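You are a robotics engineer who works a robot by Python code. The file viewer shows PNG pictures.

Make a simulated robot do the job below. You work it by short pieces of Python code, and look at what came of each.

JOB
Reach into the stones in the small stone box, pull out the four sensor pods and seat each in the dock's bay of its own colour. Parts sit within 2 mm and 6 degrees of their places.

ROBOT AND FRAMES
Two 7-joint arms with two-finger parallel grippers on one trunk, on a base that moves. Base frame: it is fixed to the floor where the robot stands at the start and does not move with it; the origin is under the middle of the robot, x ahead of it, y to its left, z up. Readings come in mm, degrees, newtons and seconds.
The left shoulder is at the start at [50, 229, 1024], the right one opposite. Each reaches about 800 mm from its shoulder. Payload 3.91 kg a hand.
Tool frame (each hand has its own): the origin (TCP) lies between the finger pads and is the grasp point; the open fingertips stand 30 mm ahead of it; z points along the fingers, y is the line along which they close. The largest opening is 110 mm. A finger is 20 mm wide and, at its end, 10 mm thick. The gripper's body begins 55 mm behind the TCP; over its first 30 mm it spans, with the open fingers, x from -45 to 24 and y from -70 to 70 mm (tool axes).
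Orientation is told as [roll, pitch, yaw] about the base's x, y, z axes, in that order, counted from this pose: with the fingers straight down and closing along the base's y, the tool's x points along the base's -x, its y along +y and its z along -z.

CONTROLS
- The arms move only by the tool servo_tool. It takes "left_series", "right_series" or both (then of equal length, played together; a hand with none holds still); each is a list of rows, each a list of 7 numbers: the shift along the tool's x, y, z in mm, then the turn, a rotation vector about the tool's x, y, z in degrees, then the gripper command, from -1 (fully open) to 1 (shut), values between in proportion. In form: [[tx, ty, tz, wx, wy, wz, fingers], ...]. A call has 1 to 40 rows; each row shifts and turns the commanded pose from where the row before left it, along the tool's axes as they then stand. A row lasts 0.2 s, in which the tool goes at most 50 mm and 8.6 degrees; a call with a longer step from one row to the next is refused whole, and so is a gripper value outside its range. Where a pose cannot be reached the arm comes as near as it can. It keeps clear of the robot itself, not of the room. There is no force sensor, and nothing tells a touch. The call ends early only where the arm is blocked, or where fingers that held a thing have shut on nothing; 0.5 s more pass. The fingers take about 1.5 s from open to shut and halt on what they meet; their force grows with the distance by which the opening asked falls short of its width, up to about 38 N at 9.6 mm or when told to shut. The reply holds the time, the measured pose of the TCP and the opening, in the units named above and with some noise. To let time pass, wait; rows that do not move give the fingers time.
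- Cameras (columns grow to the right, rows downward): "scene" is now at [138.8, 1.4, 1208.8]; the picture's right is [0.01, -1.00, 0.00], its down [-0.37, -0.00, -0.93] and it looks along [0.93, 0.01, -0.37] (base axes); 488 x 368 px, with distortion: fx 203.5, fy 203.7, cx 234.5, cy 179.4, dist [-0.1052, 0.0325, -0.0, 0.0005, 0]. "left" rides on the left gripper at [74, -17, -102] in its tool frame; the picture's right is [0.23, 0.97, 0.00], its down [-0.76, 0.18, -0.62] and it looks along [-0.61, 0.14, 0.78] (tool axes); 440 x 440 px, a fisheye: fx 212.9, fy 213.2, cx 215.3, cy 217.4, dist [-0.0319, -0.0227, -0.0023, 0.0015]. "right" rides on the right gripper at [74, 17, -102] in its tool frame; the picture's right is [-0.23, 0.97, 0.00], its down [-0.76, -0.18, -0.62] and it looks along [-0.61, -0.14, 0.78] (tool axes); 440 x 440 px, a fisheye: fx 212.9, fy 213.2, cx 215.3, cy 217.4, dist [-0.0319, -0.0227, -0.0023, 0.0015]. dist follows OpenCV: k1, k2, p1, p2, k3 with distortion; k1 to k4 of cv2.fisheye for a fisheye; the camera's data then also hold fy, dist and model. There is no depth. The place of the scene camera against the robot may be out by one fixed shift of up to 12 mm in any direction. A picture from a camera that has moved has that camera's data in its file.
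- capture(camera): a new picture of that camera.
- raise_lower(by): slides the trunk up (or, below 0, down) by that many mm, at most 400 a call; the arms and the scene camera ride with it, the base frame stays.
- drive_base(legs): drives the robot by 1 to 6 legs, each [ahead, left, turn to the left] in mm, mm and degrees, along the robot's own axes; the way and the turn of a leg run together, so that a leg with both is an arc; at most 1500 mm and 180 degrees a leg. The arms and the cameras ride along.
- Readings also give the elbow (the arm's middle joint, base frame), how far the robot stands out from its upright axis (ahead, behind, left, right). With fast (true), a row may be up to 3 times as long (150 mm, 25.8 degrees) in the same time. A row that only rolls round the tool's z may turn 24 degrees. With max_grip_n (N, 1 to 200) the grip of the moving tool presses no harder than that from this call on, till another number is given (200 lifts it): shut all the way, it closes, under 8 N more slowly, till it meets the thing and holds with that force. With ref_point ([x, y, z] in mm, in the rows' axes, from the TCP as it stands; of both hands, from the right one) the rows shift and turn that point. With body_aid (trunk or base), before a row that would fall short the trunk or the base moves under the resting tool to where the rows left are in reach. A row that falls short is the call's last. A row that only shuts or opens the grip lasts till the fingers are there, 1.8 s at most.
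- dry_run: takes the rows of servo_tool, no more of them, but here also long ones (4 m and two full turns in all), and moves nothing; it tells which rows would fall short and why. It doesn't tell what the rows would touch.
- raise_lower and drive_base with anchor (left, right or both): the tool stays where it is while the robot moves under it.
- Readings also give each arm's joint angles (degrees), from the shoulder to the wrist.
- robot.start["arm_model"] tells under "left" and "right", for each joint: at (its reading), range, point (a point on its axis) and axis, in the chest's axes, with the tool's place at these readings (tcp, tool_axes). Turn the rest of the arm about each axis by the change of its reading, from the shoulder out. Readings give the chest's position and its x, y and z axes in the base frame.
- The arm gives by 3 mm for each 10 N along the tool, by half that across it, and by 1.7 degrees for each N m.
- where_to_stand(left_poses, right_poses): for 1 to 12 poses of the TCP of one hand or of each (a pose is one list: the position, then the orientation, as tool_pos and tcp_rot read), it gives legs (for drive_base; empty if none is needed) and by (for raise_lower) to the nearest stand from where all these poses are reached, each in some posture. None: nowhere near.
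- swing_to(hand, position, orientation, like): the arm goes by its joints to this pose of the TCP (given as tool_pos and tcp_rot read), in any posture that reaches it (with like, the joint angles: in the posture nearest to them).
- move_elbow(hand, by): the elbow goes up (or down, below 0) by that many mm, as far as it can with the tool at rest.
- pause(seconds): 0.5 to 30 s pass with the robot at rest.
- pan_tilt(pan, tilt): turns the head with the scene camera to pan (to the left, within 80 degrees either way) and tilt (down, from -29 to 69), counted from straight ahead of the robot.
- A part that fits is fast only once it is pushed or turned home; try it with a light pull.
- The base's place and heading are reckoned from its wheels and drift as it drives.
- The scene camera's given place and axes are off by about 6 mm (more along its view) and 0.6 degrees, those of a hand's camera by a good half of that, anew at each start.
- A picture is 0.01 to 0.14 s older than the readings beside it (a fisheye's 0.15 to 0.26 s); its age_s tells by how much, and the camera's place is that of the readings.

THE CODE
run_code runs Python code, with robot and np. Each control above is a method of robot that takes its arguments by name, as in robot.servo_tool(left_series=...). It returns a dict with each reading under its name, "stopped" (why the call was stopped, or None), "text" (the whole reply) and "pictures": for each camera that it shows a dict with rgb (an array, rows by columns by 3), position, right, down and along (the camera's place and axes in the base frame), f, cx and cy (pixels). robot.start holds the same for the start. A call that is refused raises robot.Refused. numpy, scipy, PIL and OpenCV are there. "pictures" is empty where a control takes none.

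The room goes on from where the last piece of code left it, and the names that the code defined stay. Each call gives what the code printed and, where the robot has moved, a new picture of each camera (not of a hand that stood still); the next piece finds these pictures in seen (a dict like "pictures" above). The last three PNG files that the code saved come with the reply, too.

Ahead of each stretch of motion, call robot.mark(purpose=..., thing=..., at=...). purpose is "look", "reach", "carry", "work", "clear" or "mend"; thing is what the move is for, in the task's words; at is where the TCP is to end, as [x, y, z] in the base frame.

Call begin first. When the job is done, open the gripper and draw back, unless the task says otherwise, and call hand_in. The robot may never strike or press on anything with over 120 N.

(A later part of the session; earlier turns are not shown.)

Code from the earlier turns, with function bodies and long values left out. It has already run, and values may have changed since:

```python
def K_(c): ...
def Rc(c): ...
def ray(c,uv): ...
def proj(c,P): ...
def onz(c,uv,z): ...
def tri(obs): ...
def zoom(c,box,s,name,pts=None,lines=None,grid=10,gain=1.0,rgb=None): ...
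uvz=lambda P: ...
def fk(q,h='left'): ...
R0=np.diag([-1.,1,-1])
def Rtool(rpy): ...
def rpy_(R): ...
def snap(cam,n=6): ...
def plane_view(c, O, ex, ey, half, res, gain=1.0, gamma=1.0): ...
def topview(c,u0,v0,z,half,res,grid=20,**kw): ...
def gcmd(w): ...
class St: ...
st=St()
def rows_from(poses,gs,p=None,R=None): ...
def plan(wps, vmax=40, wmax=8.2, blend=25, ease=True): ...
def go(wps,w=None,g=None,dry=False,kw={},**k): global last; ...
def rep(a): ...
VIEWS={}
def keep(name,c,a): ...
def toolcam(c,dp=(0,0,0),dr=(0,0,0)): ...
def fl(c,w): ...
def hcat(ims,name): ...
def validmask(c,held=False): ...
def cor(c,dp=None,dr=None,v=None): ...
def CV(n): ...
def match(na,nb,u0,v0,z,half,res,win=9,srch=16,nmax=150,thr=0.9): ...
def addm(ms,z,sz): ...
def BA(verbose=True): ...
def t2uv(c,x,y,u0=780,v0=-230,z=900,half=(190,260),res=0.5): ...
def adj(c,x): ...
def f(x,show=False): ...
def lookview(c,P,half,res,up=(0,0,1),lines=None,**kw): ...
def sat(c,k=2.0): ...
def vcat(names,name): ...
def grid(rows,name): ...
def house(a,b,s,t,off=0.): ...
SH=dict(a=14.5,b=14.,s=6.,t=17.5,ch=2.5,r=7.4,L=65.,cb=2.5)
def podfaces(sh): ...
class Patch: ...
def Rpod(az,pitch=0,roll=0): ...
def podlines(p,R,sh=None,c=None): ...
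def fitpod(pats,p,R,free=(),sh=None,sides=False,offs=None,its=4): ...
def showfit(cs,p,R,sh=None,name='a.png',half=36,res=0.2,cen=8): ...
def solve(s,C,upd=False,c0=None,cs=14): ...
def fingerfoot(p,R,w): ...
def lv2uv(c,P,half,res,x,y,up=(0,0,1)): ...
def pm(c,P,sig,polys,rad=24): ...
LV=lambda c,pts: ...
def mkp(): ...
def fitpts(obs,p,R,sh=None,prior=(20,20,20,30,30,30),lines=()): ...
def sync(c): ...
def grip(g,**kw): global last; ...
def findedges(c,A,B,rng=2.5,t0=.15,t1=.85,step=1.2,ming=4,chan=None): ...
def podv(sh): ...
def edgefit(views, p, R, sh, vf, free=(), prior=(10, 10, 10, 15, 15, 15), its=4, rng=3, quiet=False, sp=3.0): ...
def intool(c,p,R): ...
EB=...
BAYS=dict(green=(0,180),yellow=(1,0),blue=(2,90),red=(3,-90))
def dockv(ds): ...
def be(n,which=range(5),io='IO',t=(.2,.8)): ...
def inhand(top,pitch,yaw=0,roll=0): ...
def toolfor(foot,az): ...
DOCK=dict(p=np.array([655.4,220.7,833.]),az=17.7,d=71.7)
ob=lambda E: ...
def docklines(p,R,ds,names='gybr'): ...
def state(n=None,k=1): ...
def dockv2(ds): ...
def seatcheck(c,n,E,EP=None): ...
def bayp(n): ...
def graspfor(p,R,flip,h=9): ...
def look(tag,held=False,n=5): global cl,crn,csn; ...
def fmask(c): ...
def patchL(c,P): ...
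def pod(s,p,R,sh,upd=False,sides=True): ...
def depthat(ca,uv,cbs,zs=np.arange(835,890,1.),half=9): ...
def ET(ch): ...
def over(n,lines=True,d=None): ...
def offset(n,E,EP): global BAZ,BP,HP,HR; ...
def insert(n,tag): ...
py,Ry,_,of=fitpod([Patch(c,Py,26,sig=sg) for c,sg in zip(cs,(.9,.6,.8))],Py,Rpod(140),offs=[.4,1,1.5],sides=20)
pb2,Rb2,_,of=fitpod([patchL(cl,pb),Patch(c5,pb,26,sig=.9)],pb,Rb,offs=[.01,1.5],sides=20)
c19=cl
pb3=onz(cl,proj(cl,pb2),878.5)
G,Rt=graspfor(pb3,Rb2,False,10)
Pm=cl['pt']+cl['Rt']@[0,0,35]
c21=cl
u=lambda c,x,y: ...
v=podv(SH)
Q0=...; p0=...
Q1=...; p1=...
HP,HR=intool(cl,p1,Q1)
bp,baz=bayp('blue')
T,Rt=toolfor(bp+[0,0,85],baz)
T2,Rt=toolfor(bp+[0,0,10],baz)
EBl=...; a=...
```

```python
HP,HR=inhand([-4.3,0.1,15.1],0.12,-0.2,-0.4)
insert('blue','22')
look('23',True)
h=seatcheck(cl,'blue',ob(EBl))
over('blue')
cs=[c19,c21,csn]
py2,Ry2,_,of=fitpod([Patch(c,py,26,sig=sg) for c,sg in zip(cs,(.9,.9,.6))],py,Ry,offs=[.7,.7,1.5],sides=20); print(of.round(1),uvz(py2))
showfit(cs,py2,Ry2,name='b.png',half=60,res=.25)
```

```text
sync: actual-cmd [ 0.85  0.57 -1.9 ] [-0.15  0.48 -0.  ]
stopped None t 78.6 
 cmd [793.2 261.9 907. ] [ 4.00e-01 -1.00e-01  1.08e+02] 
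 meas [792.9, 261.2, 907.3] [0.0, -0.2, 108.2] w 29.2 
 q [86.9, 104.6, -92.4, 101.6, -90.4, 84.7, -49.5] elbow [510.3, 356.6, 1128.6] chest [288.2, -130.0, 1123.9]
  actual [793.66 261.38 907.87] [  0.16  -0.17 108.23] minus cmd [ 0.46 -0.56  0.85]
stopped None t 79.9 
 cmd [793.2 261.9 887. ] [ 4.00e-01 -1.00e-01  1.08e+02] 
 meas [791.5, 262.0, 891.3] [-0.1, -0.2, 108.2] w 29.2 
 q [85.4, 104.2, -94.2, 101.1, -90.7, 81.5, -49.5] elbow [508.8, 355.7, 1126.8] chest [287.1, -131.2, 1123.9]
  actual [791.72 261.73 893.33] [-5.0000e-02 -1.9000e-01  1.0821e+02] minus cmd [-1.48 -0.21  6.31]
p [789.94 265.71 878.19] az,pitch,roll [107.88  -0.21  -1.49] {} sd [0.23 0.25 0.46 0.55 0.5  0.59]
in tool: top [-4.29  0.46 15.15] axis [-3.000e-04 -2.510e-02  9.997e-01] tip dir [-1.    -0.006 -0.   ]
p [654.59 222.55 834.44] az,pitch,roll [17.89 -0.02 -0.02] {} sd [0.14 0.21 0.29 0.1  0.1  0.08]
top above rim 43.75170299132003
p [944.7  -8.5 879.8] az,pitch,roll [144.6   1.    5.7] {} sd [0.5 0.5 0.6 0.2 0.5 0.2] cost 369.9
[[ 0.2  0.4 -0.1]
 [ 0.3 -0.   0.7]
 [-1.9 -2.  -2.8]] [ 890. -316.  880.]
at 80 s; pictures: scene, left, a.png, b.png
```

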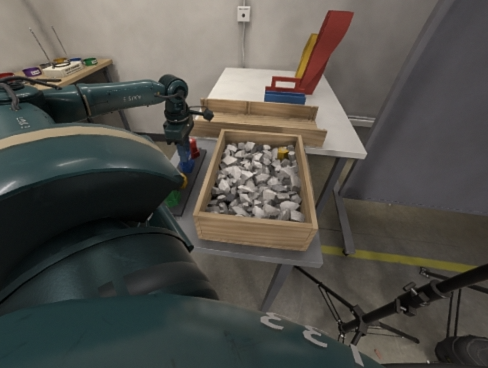

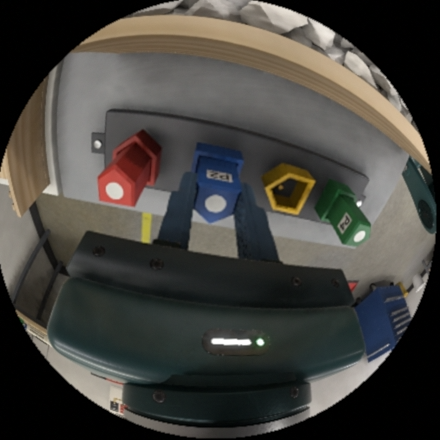

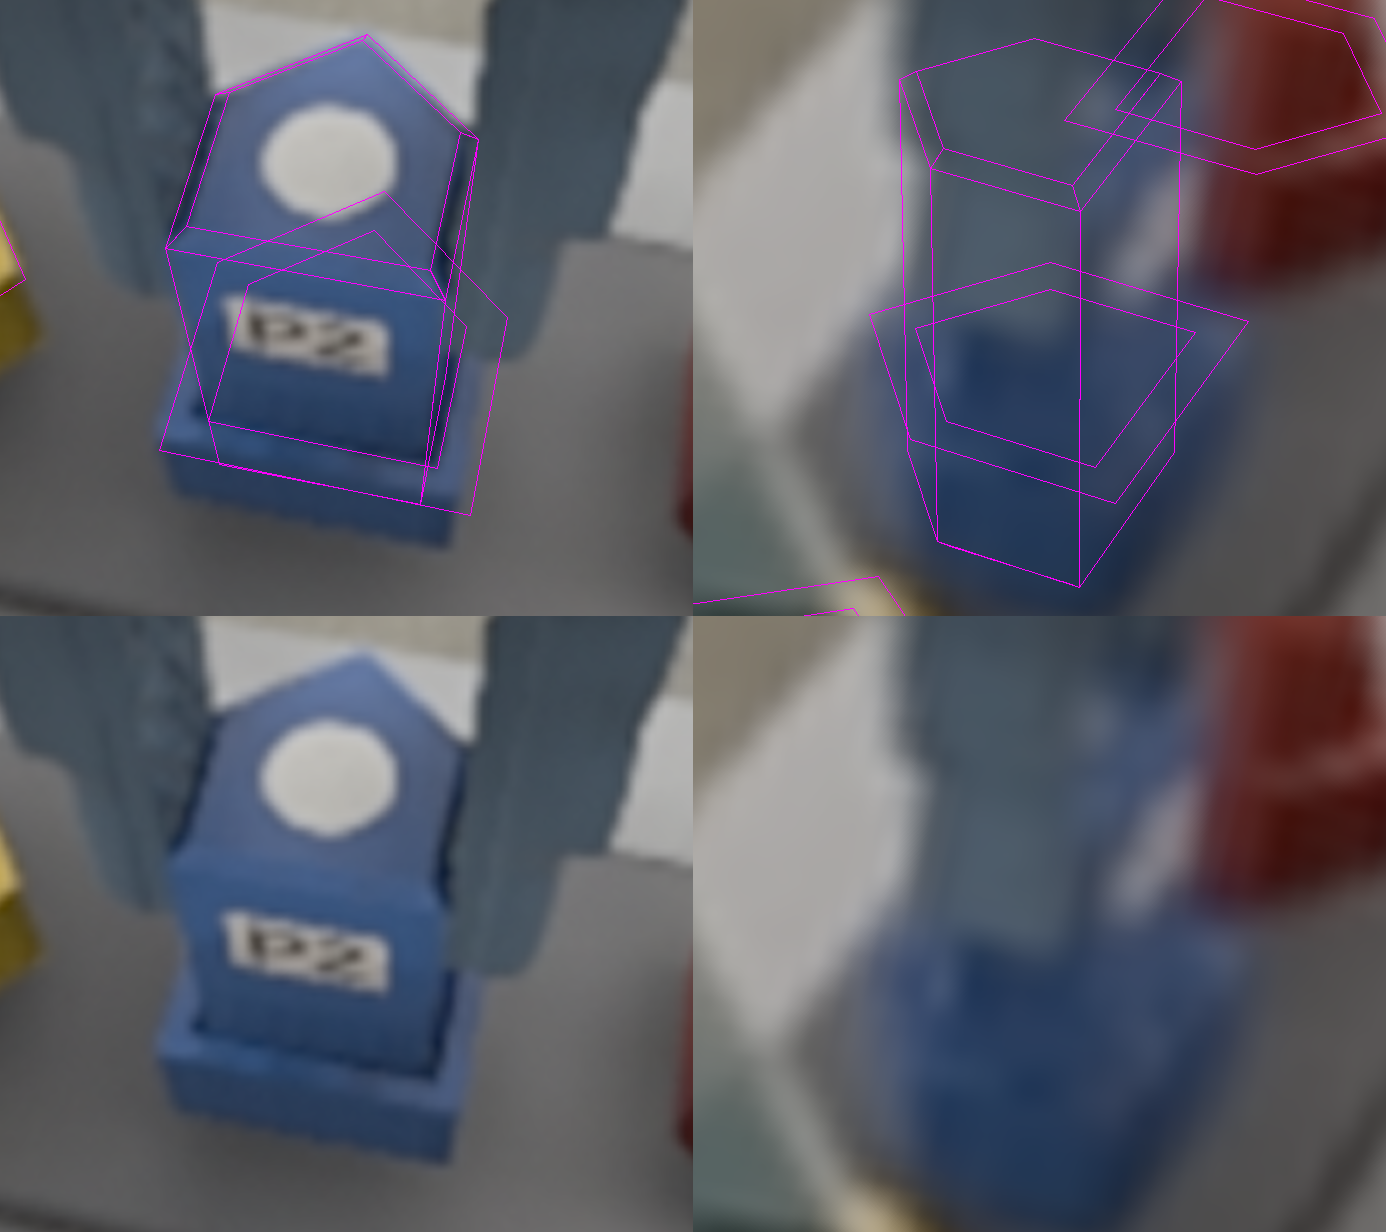

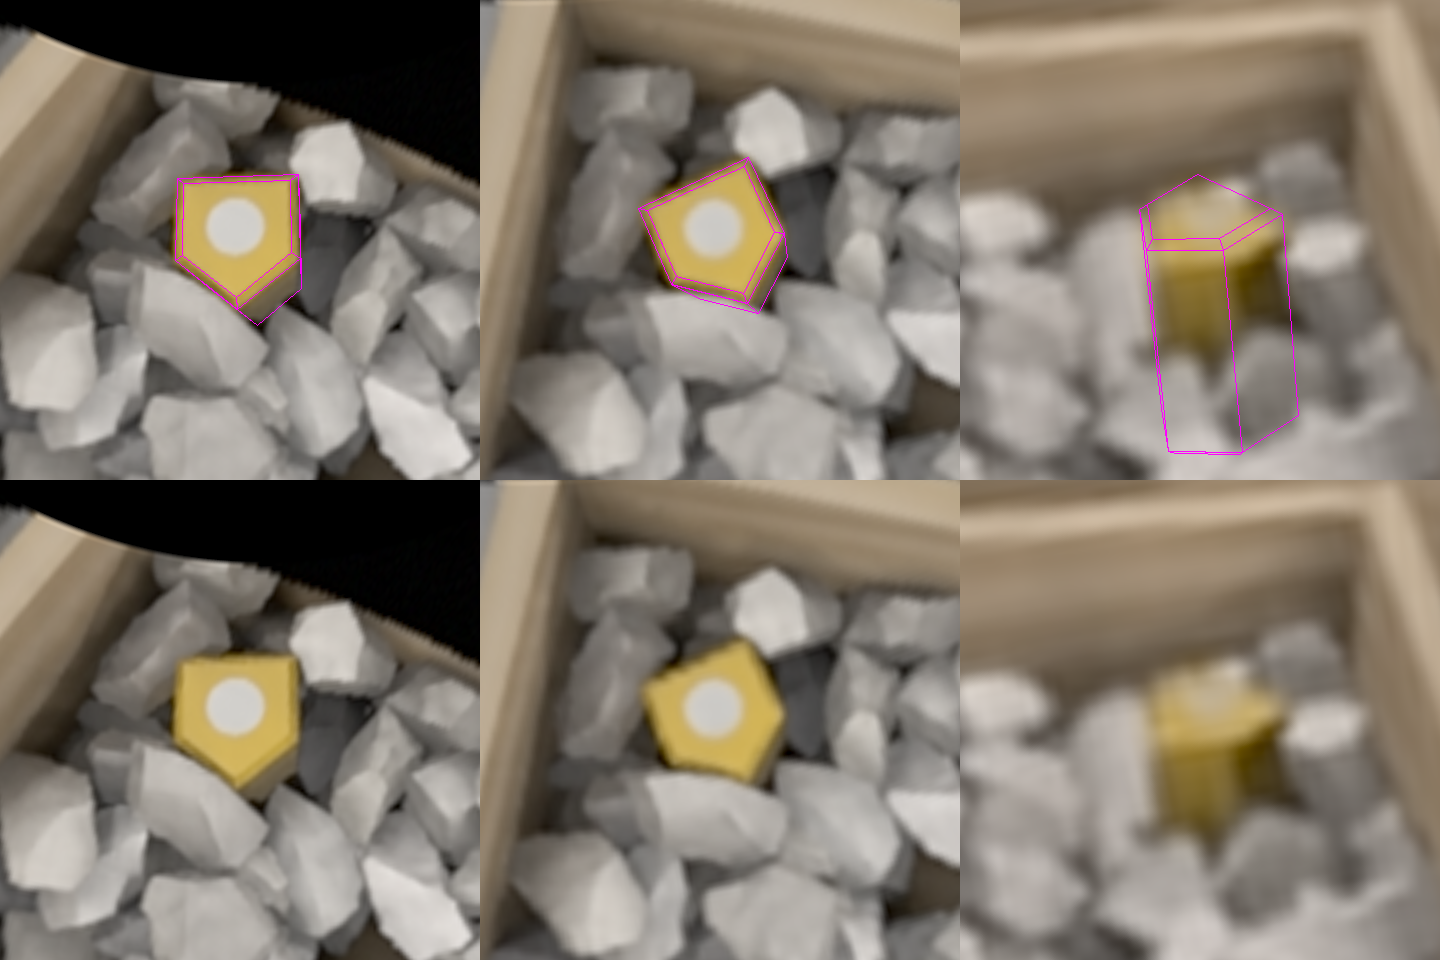

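```python
py3=onz(c21,proj(c21,py2),878.)
G,Rt=graspfor(py3,Ry2,False,10); pre=G+Ry2[:,2]*44
wps=[(np.r_[st.p[:2],975],st.R),(np.r_[pre[:2]+[-3,8],975],Rt),(pre,Rt)]
txt=robot.dry_run(left_series=rows_from(plan(wps),[st.g]*40))['text']; print(txt)
if 'every row is in reach' in txt:
    robot.mark(purpose="clear",thing="blue sensor pod",at=(st.p+[0,0,80]).tolist())
    a=grip(gcmd(42))
    robot.mark(purpose="reach",thing="yellow sensor pod",at=pre.tolist())
    a=go(wps,blend=30,vmax=38)
    look('24')
    py4,Ry4,_,of=fitpod([patchL(cl,py3),Patch(c19,py3,26,sig=.9),Patch(c21,py3,26,sig=.9)],py3,Ry2,offs=[.01,1,1],sides=20); print(of.round(1))
    G,Rt=graspfor(py4,Ry4,False,10)
    hcat([lookview(cl,py4,45,0.13,gamma=.65,lines=podlines(py4,Ry4,None,cl)+fingerfoot(G,Rt,42)+fingerfoot(G+Ry4[:,2]*20,Rt,42)),lookview(cl,py4,45,0.13,gamma=.65)],'a.png')
```

```text
every row is in reach
stopped None t 80.6 
 cmd [793.2 261.9 887. ] [ 4.00e-01 -1.00e-01  1.08e+02] 
 meas [791.2, 260.8, 886.2] [0.0, -0.2, 108.1] w 42.1 
 q [85.1, 104.1, -94.8, 101.2, -90.8, 80.6, -49.3] elbow [510.2, 353.8, 1123.4] chest [287.6, -130.9, 1123.5]
stopped None t 83.9 
 cmd [950.4  -6.1 931.8] [  5.7   1.  144.6] 
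 meas [947.9, -7.3, 935.1] [5.6, 1.2, 144.5] w 42.1 
 q [86.3, 54.0, -83.9, 68.5, -87.7, 90.4, 4.2] elbow [713.2, 186.3, 1114.0] chest [287.5, -130.4, 1124.1]
  actual [948.84  -7.54 934.7 ] [  5.59   1.31 144.55] minus cmd [-1.55 -1.42  2.91]
p [945.  -10.7 878.4] az,pitch,roll [144.9   0.8   4.6] {} sd [0.2 0.1 0.4 0.3 0.3 0.2] cost 457.3
[[ 0.  -0.  -0. ]
 [-0.1  2.5  0.9]
 [-0.1  2.1  1.6]]
at 85 s; pictures: scene, left, a.png
```

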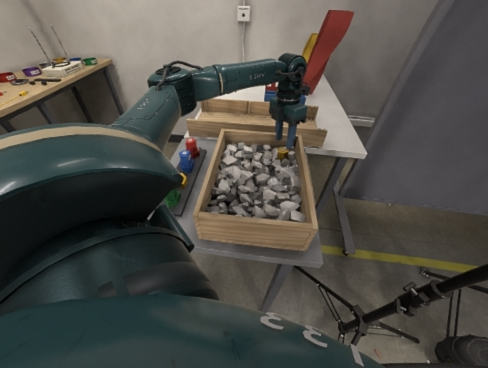

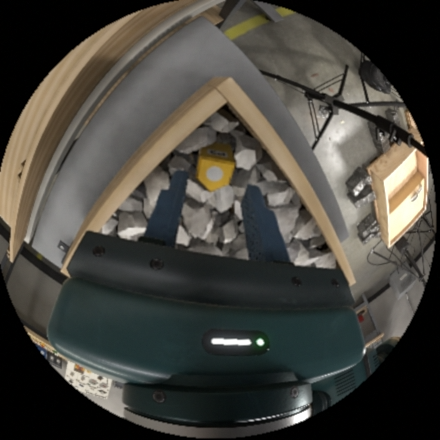

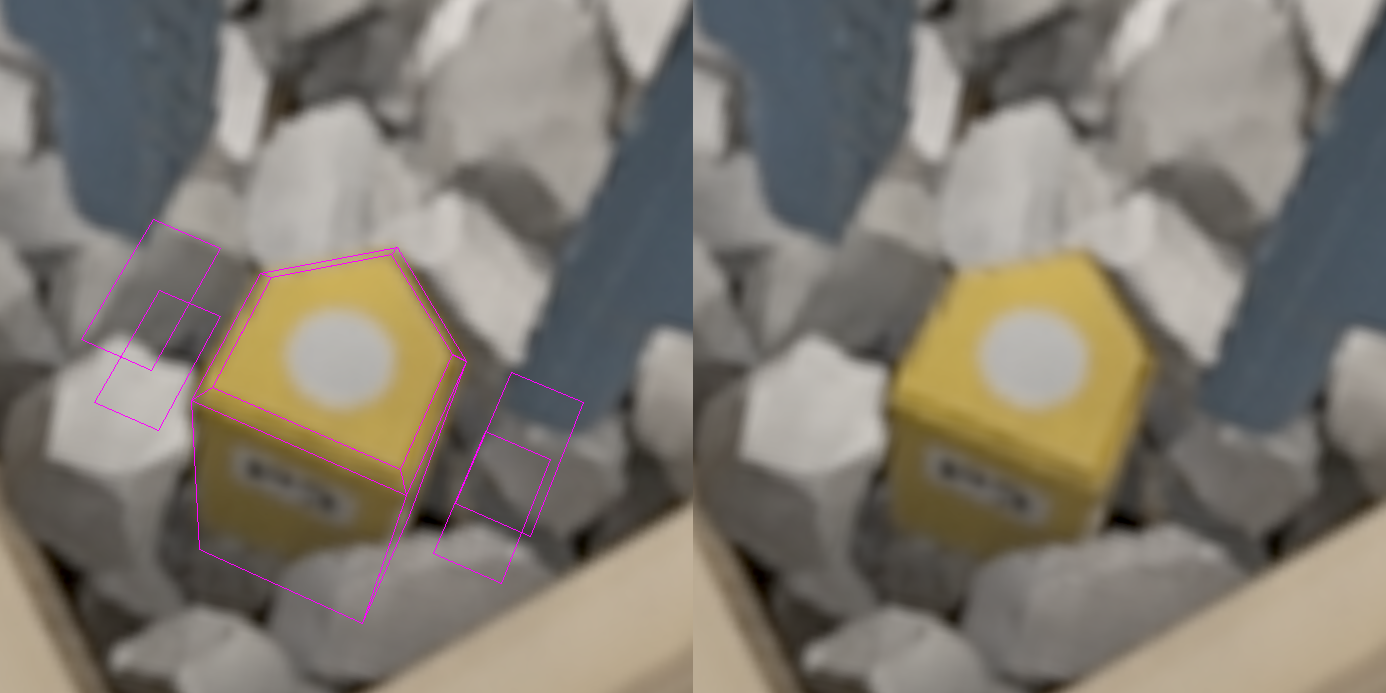

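```python
G,Rt=graspfor(py4,Ry4,False,10); G=G+Ry4[:,0]*1.0; sync(VIEWS['L24'])
robot.mark(purpose="reach",thing="yellow sensor pod",at=G.tolist())
a=go([(G+Ry4[:,2]*26,Rt),(G,Rt)],vmax=9,blend=6)
look('25',n=2)
hcat([lookview(c,py4,45,0.13,gamma=.65) for c in (cl,csn)],'a.png')
```

```text
sync: actual-cmd [-1.55 -1.42  2.91] [-0.08 -0.28 -0.06]
stopped None t 86.3 
 cmd [947.8 -11.7 888.4] [  4.6   0.8 144.9] 
 meas [947.5, -10.4, 889.8] [4.5, 0.6, 144.9] w 42.2 
 q [81.9, 53.0, -85.1, 68.0, -89.4, 85.6, 4.9] elbow [714.0, 182.1, 1096.5] chest [286.8, -129.7, 1124.5]
  actual [948.34 -11.25 889.95] [  4.43   0.78 144.86] minus cmd [0.52 0.41 1.52]
at 90 s; pictures: scene, left, a.png
```

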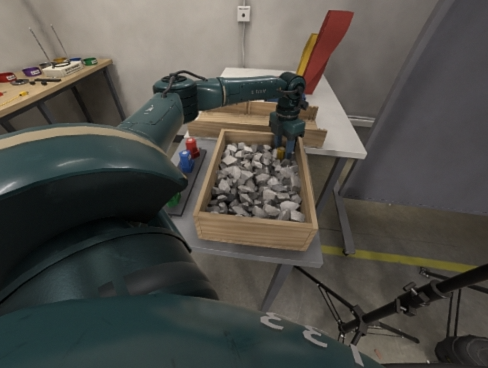

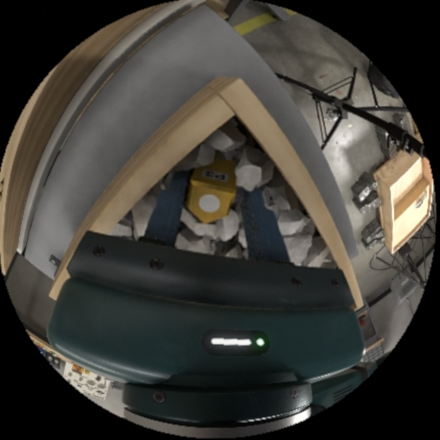

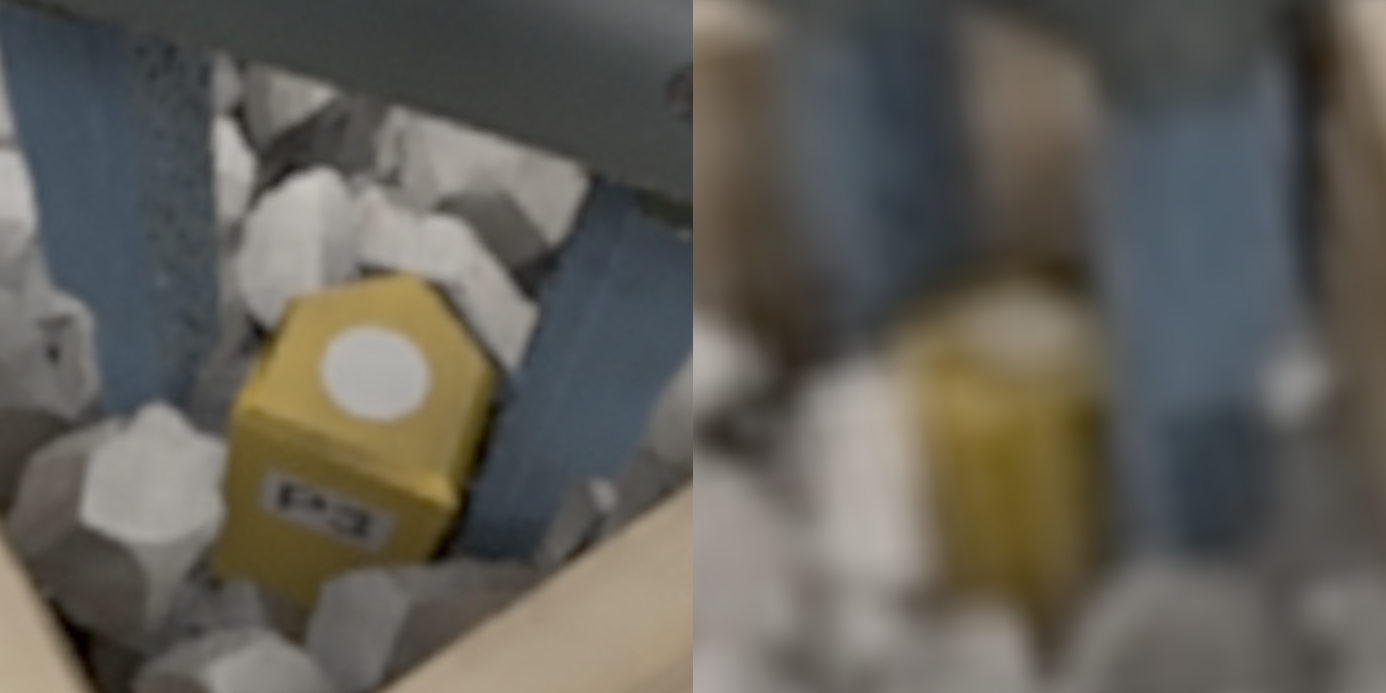

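```python
robot.mark(purpose="reach",thing="yellow sensor pod",at=G.tolist())
a=grip(1.0)
if 28<a['left_gripper_width']<31:
    up=G+[-8,14,116]
    robot.mark(purpose="work",thing="yellow sensor pod",at=up.tolist())
    a=go([(G+Ry4[:,2]*58,Rt),(up,Rtool([0,0,135]))],vmax=15,blend=15)
    look('26',True)
else: look('26')
Pm=cl['pt']+cl['Rt']@[0,0,35]
hcat([lookview(c,Pm,(40,55),0.16,gamma=.7) for c in (cl,csn,crn)],'a.png')
```

```text
stopped None t 90.8 
 cmd [947.8 -11.7 888.4] [  4.6   0.8 144.9] 
 meas [948.1, -9.5, 889.3] [4.0, 0.9, 145.0] w 29.8 
 q [82.0, 53.1, -85.2, 68.3, -89.9, 85.6, 5.2] elbow [714.0, 182.1, 1096.5] chest [287.1, -129.5, 1124.4]
stopped None t 93.4 
 cmd [ 939.8    2.3 1004.4] [  0.   0. 135.] 
 meas [939.1, 2.8, 1003.8] [-0.1, 0.0, 135.0] w 29.4 
 q [94.3, 55.0, -84.1, 72.9, -90.6, 99.8, -1.6] elbow [709.0, 191.2, 1144.1] chest [288.0, -130.1, 1126.9]
  actual [ 940.45    2.69 1004.26] [-2.8000e-01 -3.0000e-02  1.3501e+02] minus cmd [ 0.63  0.35 -0.17]
at 93 s; pictures: scene, left, a.png
```

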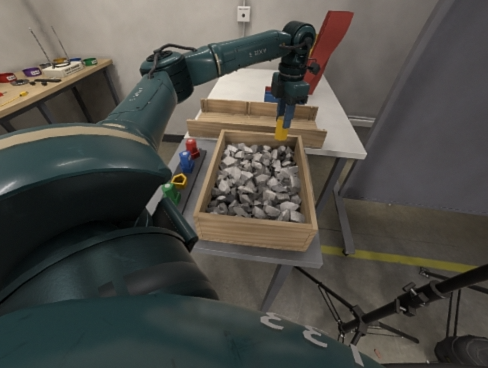

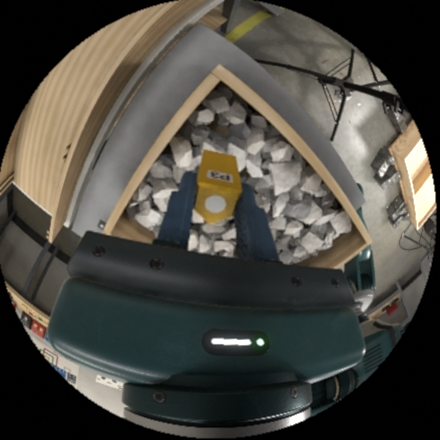

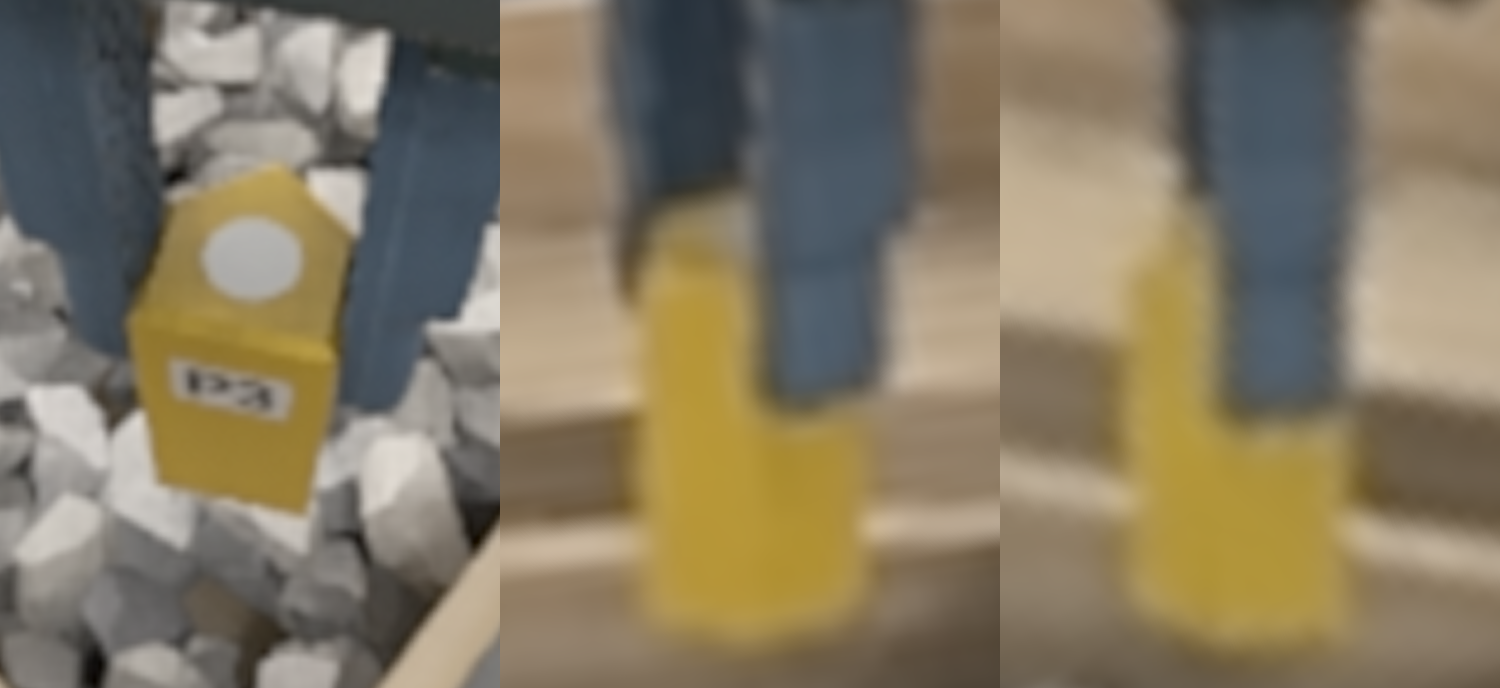

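```python
u=lambda c,x,y: lv2uv(c,Pm,(40,55),.16,x,y); v=podv(SH)
YC=(.4,.4,-.8)
EY=[('S4','B4',.15,.9,YC),('S0','B0',.15,.9,YC),('B4','B0'),('S1','S2'),('S2','S3',.1,.7),('T4','T0'),('L0','L1'),('L1','L2'),('L2','L3'),('L3','L0')]
p0,Q0=fitpts([(cl,v['S4'],u(cl,130,320),.5),(cl,v['S0'],u(cl,336,362),.5),(cl,v['B4'],u(cl,159,482),.5),(cl,v['B0'],u(cl,307,515),.5),(cl,v['S2'],u(cl,281,163),.5),(cl,(-1.9,0,0),u(cl,252,259),.5)],cl['pt']-[0,0,13],cl['Rt']@R0)
p1,Q1,_,of=edgefit([(cl,EY,.01)],p0,Q0,SH,podv,rng=2); HP,HR=intool(cl,p1,Q1)
showfit([cl,csn,crn],p1,Q1,SH,half=(38,45),res=.15,cen=28,name='b.png')
DOCK['p']=np.array([655.6,221.6,834.5])
bp,baz=bayp('yellow'); T,Rt=toolfor(bp+[0,0,85],baz); T2,Rt=toolfor(bp+[0,0,10],baz); print(T2,rpy_(Rt))
sync(VIEWS['L26'])
wps=[([810,150,1016],Rtool([0,0,68])),(T,Rt),(T2,Rt)]
txt=robot.dry_run(left_series=rows_from(plan(wps,blend=40,vmax=35),[st.g]*40))['text']; print(txt)
if abs(rpy_(Rt)[:2]).max()<4 and 9<HP[2]<18 and 'every row is in reach' in txt:
    robot.mark(purpose="carry",thing="yellow sensor pod",at=T2.tolist())
    a=go(wps,blend=40,vmax=35)
    look('27',True)
    over('yellow')
```

```text
p [936.4   6.3 988.2] [135.2   0.3   0.7] sd [0.6 0.4 1.1 0.4 0.4 0.6] res [ 0.4  0.3 -0.3 -0.1  0.3  0.2 -0.5  0.   0.3 -0.6 -0.2  0.2]
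p [937.56   5.65 989.83] az,pitch,roll [1.3461e+02 5.0000e-02 9.9000e-01] {} sd [0.28 0.18 0.46 0.39 0.21 0.57]
   0:S4-B4 -0.41/0.36 0:S0-B0 0.23/0.33 0:B4-B0 0.10/0.19 0:S1-S2 0.01/0.23 0:S2-S3 -0.12/0.33 0:T4-T0 -0.00/0.21 0:L0-L1 -0.00/0.22 0:L1-L2 0.12/0.05 0:L2-L3 -0.20/0.58 0:L3-L0 -0.01/0.12 
   offs [[0.0, -0.0, 0.0]]
in tool: top [-4.13  0.02 14.43] axis [0.0014 0.0223 0.9998] tip dir [-1.    -0.007  0.002]
[719.45315186 242.38488249 924.81746436] [-1.27682602 -0.08077615 18.20184968]
sync: actual-cmd [ 0.63  0.35 -0.17] [ 0.22 -0.18  0.01]
every row is in reach
stopped None t 97.7 
 cmd [719.5 242.4 924.8] [-1.3 -0.1 18.2] 
 meas [717.4, 242.4, 924.1] [-1.2, 0.1, 18.5] w 29.4 
 q [94.3, 117.5, -94.0, 119.0, -90.9, 90.1, -134.4] elbow [440.0, 362.7, 1109.5] chest [288.0, -129.9, 1119.4]
  actual [717.95 242.25 923.98] [-1.27  0.12 18.57] minus cmd [-1.5  -0.13 -0.83]
at 98 s; pictures: scene, left, b.png, a.png
```

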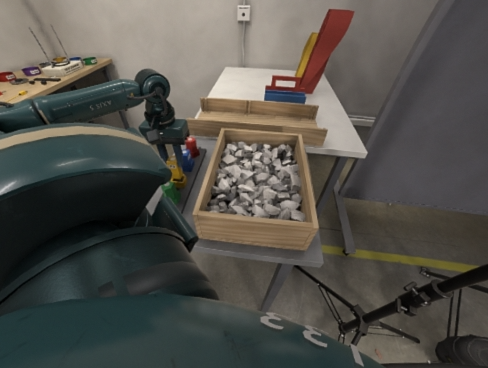

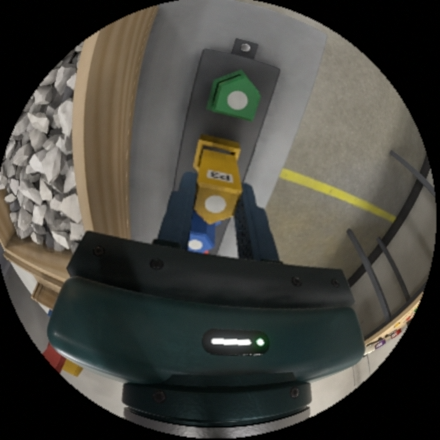

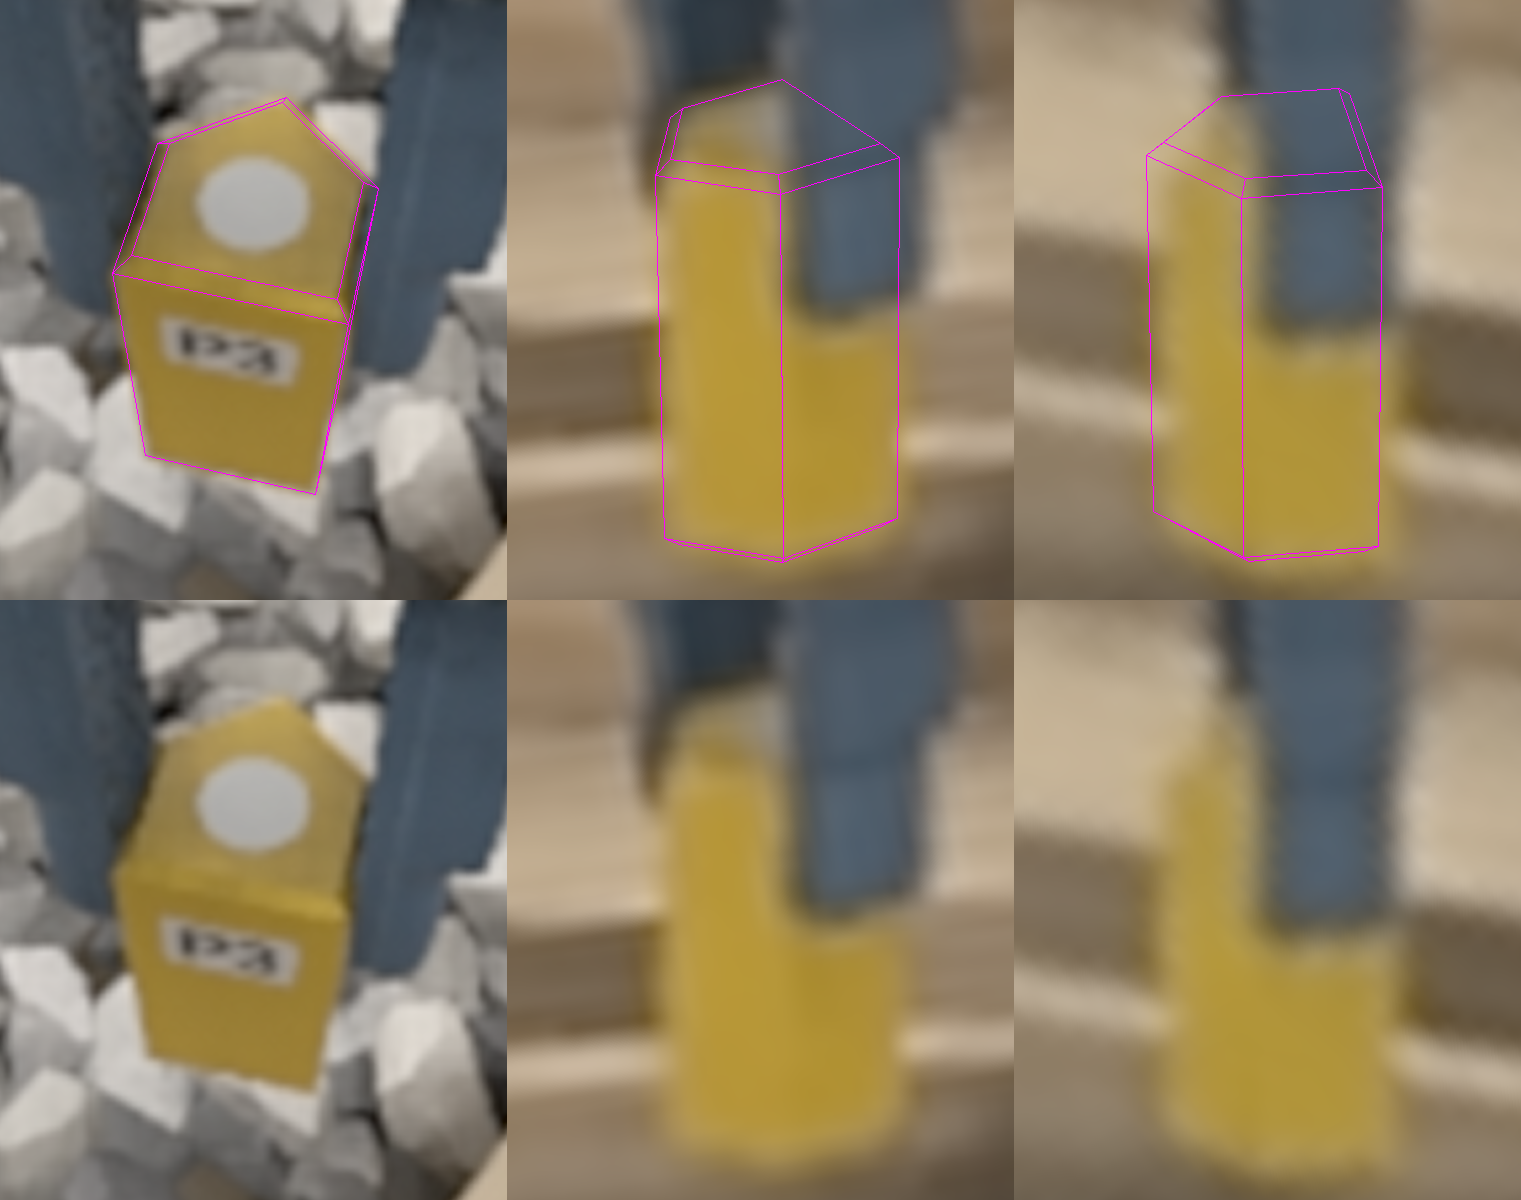

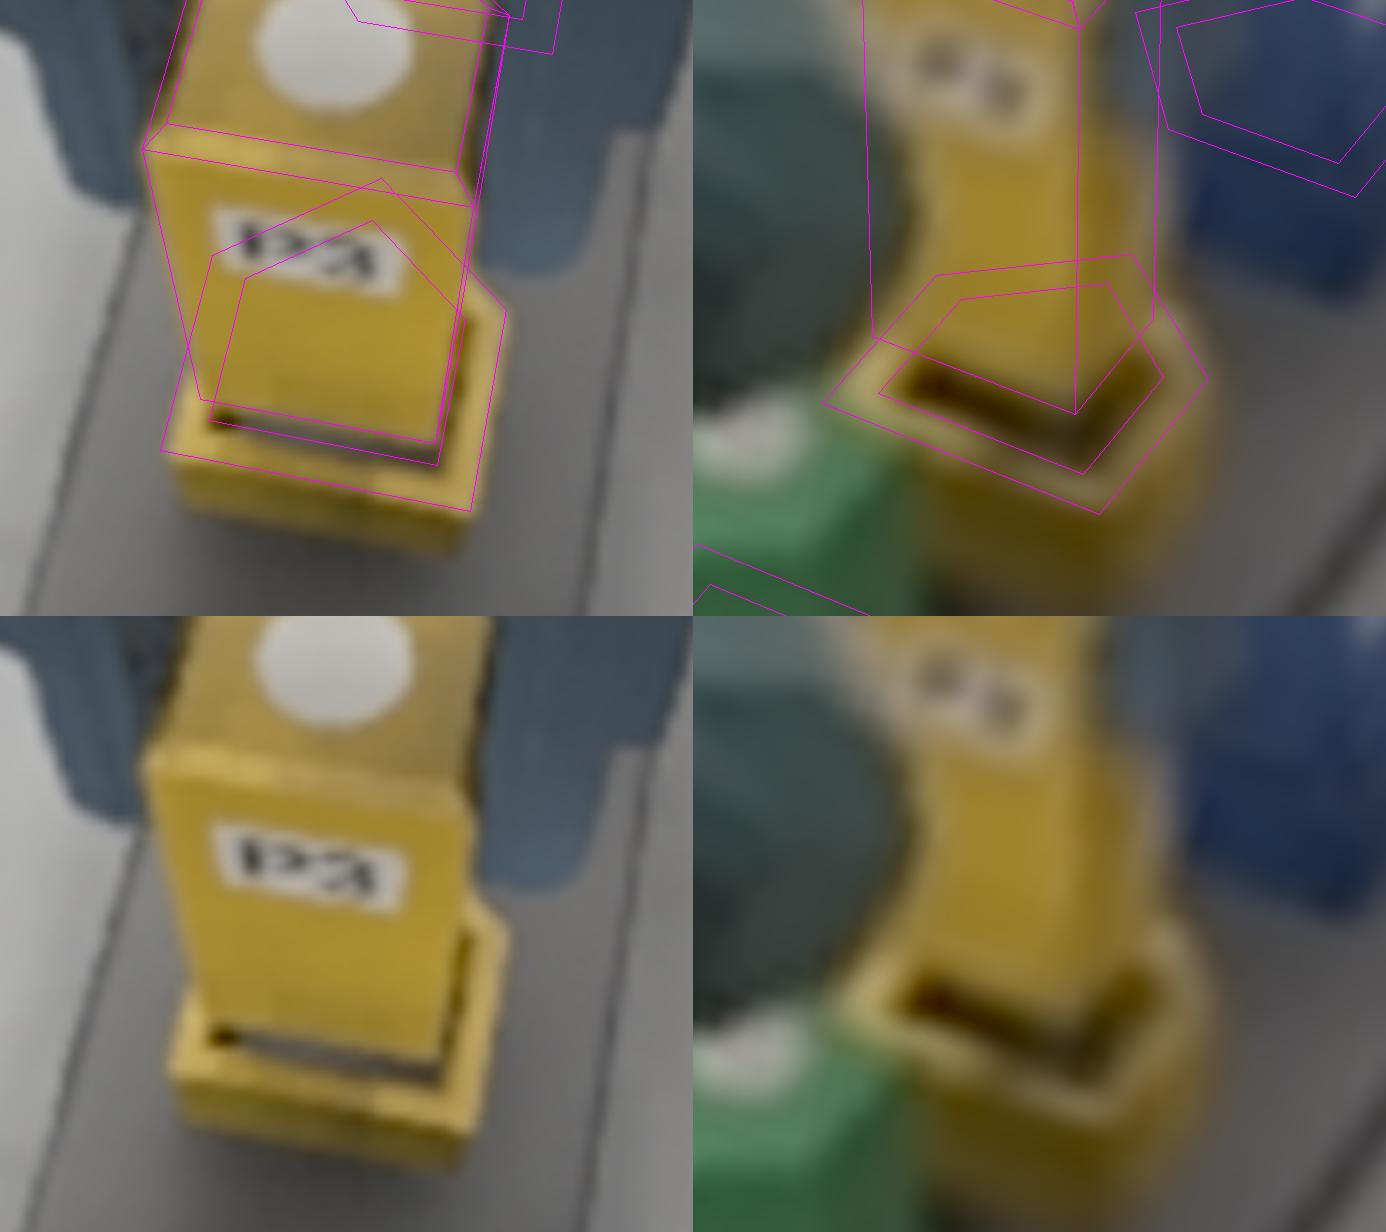

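```python
EYb=[('yO4','yO0',.15,.85),('yO0','yO1',.15,.85),('yO3','yO4',.65,.92),('yO1','yO2',.05,.25),('gO2','gO3',.2,.8),('gO3','gO4',.2,.8)]
offset('yellow',EYb,[('S4','B4',.1,.7),('S0','B0',.5,.9)]+EY[2:])
```

```text
p [655.33 220.93 833.79] az,pitch,roll [17.71  0.02 -0.  ] {} sd [0.23 0.14 0.61 0.15 0.15 0.2 ]
   0:yO4-yO0 -0.11/0.12 0:yO0-yO1 -0.15/0.17 0:yO3-yO4 -0.24/0.07 0:yO1-yO2 -0.05/0.08 0:gO2-gO3 0.11/0.08 0:gO3-gO4 -0.18/0.16 
   offs [[-0.0, -0.0, -0.0]]
p [721.66 243.19 910.27] az,pitch,roll [18.22  0.53 -0.24] {} sd [0.18 0.19 0.35 0.26 0.19 0.39]
   0:S4-B4 -0.10/0.17 0:S0-B0 0.00/0.18 0:B4-B0 0.20/0.16 0:S1-S2 0.50/0.36 0:S2-S3 0.35/0.23 0:T4-T0 0.19/0.18 0:L0-L1 -0.09/0.19 0:L1-L2 0.10/0.05 0:L2-L3 -0.26/0.48 0:L3-L0 -0.10/0.14 
   offs [[-0.0, -0.0, 0.0]]
in tool: top [-3.840e+00  1.000e-02  1.371e+01] axis [0.0071 0.0181 0.9998] tip dir [-1.    -0.006  0.007]
bay [723.25 242.63 833.77] 17.71 foot in bay frame [-1.95  0.75 10.61]
at 98 s; pictures: a.png
```

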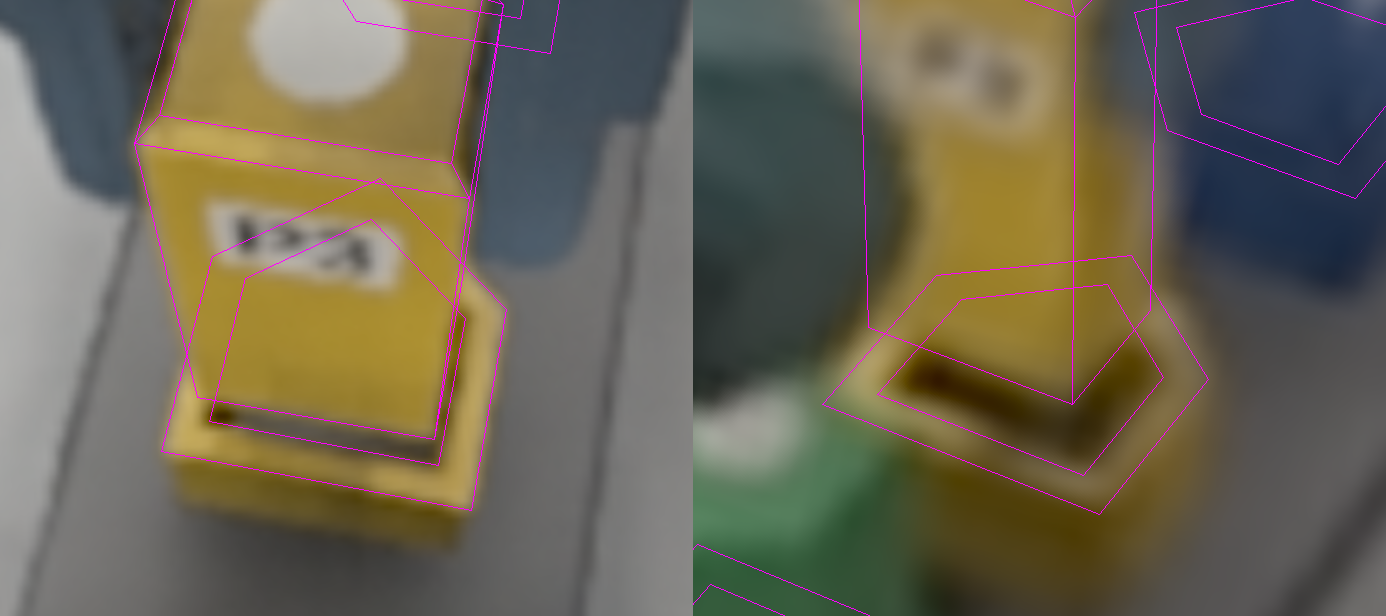

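```python
BP=BP+Rpod(BAZ)@[-.3,0,0]
insert('yellow','27')
look('28',True)
h=seatcheck(cl,'yellow',[('yO4','yO0',.15,.85),('gO2','gO3',.2,.8),('gO3','gO4',.2,.8),('yO0','yO1',.1,.5),('yO3','yO4',.65,.92)])
over('yellow')
```

```text
sync: actual-cmd [-1.5  -0.13 -0.83] [-0.06  0.19  0.37]
stopped None t 99.1 
 cmd [719.1 241.5 906.3] [-1.  -0.4 18.1] 
 meas [718.7, 242.9, 906.5] [-1.1, -0.4, 17.9] w 29.4 
 q [93.2, 117.2, -96.7, 119.2, -92.7, 86.2, -134.5] elbow [442.7, 365.2, 1112.9] chest [288.2, -129.6, 1119.6]
  actual [720.39 242.51 906.77] [-0.95 -0.42 17.96] minus cmd [1.24 0.97 0.43]
stopped None t 100.6 
 cmd [719.1 241.5 886.3] [-1.  -0.4 18.1] 
 meas [719.2, 242.2, 891.7] [-1.2, -0.5, 17.9] w 29.4 
 q [92.0, 116.7, -99.3, 118.6, -93.9, 82.8, -134.5] elbow [442.8, 369.2, 1114.4] chest [287.2, -129.5, 1121.0]
  actual [720.28 242.51 889.76] [-1.07 -0.51 18.02] minus cmd [1.13 0.98 3.42]
p [723.51 243.38 877.06] az,pitch,roll [17.67 -1.21 -0.56] {} sd [0.27 0.21 0.47 0.59 0.49 0.55]
in tool: top [-3.23  0.07 12.74] axis [-0.012   0.0088  0.9999] tip dir [-1.    -0.006 -0.012]
p [656.62 222.48 832.68] az,pitch,roll [17.79  0.   -0.  ] {} sd [0.22 0.11 0.64 0.1  0.1  0.23]
top above rim 44.378536780715194
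at 101 s; pictures: scene, left, a.png
```

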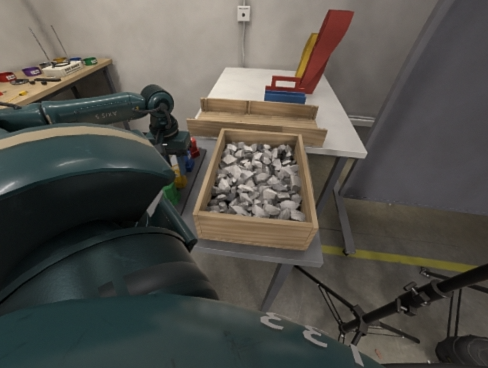

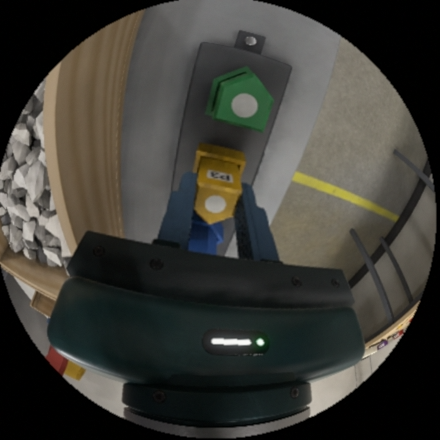

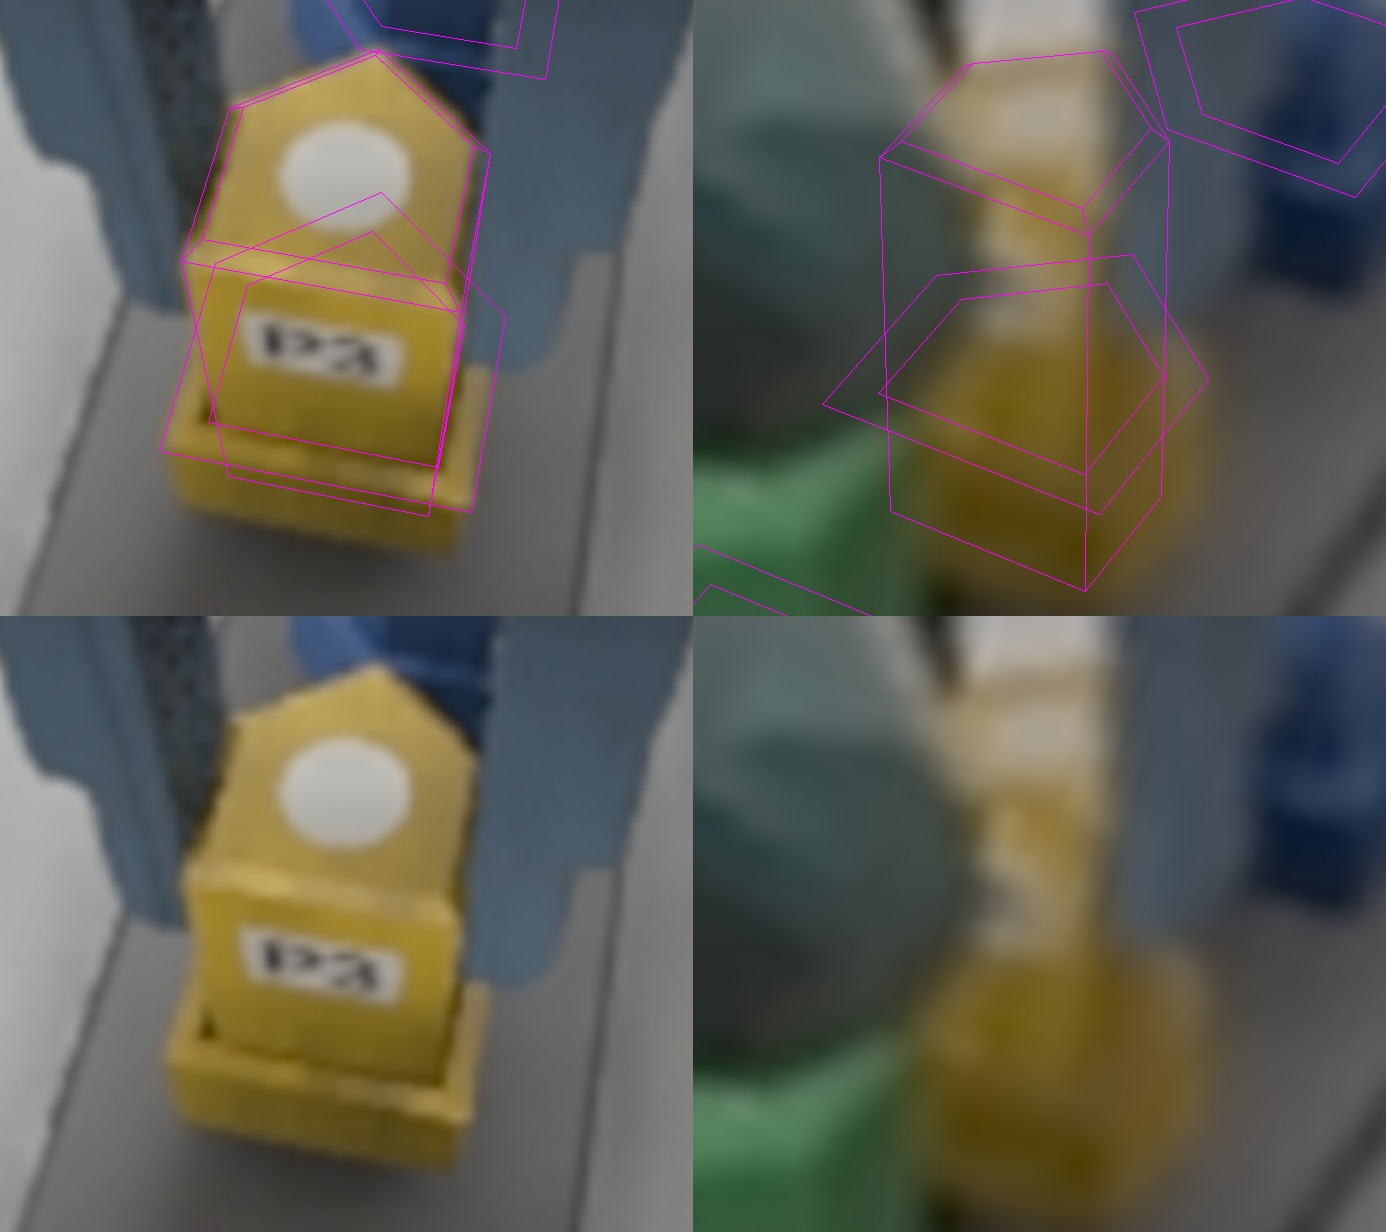

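```python
robot.mark(purpose="clear",thing="yellow sensor pod",at=[790,170,1060])
a=grip(gcmd(46))
ps=plan([(np.r_[st.p[:2],965],st.R),([790,170,1060],Rtool([0,0,18]))],blend=30,vmax=35)
gs=[gcmd(np.interp(p[2],[920,1040],[46,110])) for p,_ in ps]
last=a=robot.servo_tool(left_series=rows_from(ps,gs)); st.p,st.R,st.g=ps[-1][0],ps[-1][1],-1; rep(a)
look('29')
L=[]; 
for n in BAYS:
    bp,baz=bayp(n); L+=podlines(bp+[0,0,43.7],Rpod(baz),dict(SH,L=45.7),cl)
mid=DOCK['p']+Rpod(17.8)@[107,0,20]
grid([[lookview(cl,mid,(150,55),0.22,gamma=.8)],[lookview(cl,mid,(150,55),0.22,gamma=.8,lines=L)]],'a.png')
zoom(csn,(140,110,340,280),6,'s.png',grid=0)
zoom(cl,(0,0,440,290),3,'l.png',grid=0)
for n in BAYS:
    bp,baz=bayp(n); p,Q,_,_=fitpod([patchL(cl,bp+[0,0,43.7])],bp+[0,0,43.7],Rpod(baz),offs=[.01],sides=25,its=2)
    print(n,'expected',(bp+[0,0,43.7]).round(1),round(baz,1),'seen at that height',onz(cl,proj(cl,p),bp[2]+43.7).round(1))
```

```text
stopped None t 101.2 
 cmd [719.1 241.5 886.3] [-1.  -0.4 18.1] 
 meas [719.2, 240.5, 886.1] [-1.0, -0.4, 17.8] w 46.6 
 q [91.8, 116.8, -99.9, 118.8, -94.3, 82.2, -134.3] elbow [442.8, 369.2, 1114.4] chest [288.5, -129.7, 1121.6]
stopped None t 103.1 
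 cmd [ 790.  170. 1060.] [ 0.  0. 18.] 
 meas [789.3, 169.4, 1058.8] [-0.1, -0.1, 17.9] w 109.7 
 q [99.7, 92.8, -75.6, 106.7, -83.2, 113.0, -121.4] elbow [566.8, 333.1, 1130.7] chest [286.7, -130.4, 1123.1]
  actual [ 789.61  169.3  1058.86] [-1.80e-01 -1.00e-02  1.79e+01] minus cmd [-0.39 -0.7  -1.14]
p [658.4 216.3 885.3] az,pitch,roll [-1.631e+02  2.900e+00  1.000e-01] {} sd [0.6 0.8 2.6 1.8 0.8 1.3] cost 54.8
green expected [655.6 221.6 878.2] 197.8 seen at that height [656.7 218.6 878.2]
p [726.1 234.1 893.7] az,pitch,roll [18.9  1.5 -3.2] {} sd [0.1 0.6 1.6 1.  0.6 0.5] cost 86.3
yellow expected [723.5 243.4 878.2] 17.8 seen at that height [726.3 240.2 878.2]
p [790.7 255.  892.8] az,pitch,roll [109.4  -2.4   4.3] {} sd [0.4 0.7 1.6 1.1 1.  0.7] cost 93.7
blue expected [791.4 265.2 878.2] 107.8 seen at that height [794.4 261.9 878.2]
p [858.1 278.4 887.8] az,pitch,roll [-71.7  -1.1  -1.6] {} sd [0.8 1.  1.7 0.8 0.8 0.9] cost 65.9
red expected [859.3 287.  878.2] -72.2 seen at that height [862.8 283.7 878.2]
at 103 s; pictures: scene, left, a.png, s.png, l.png
```

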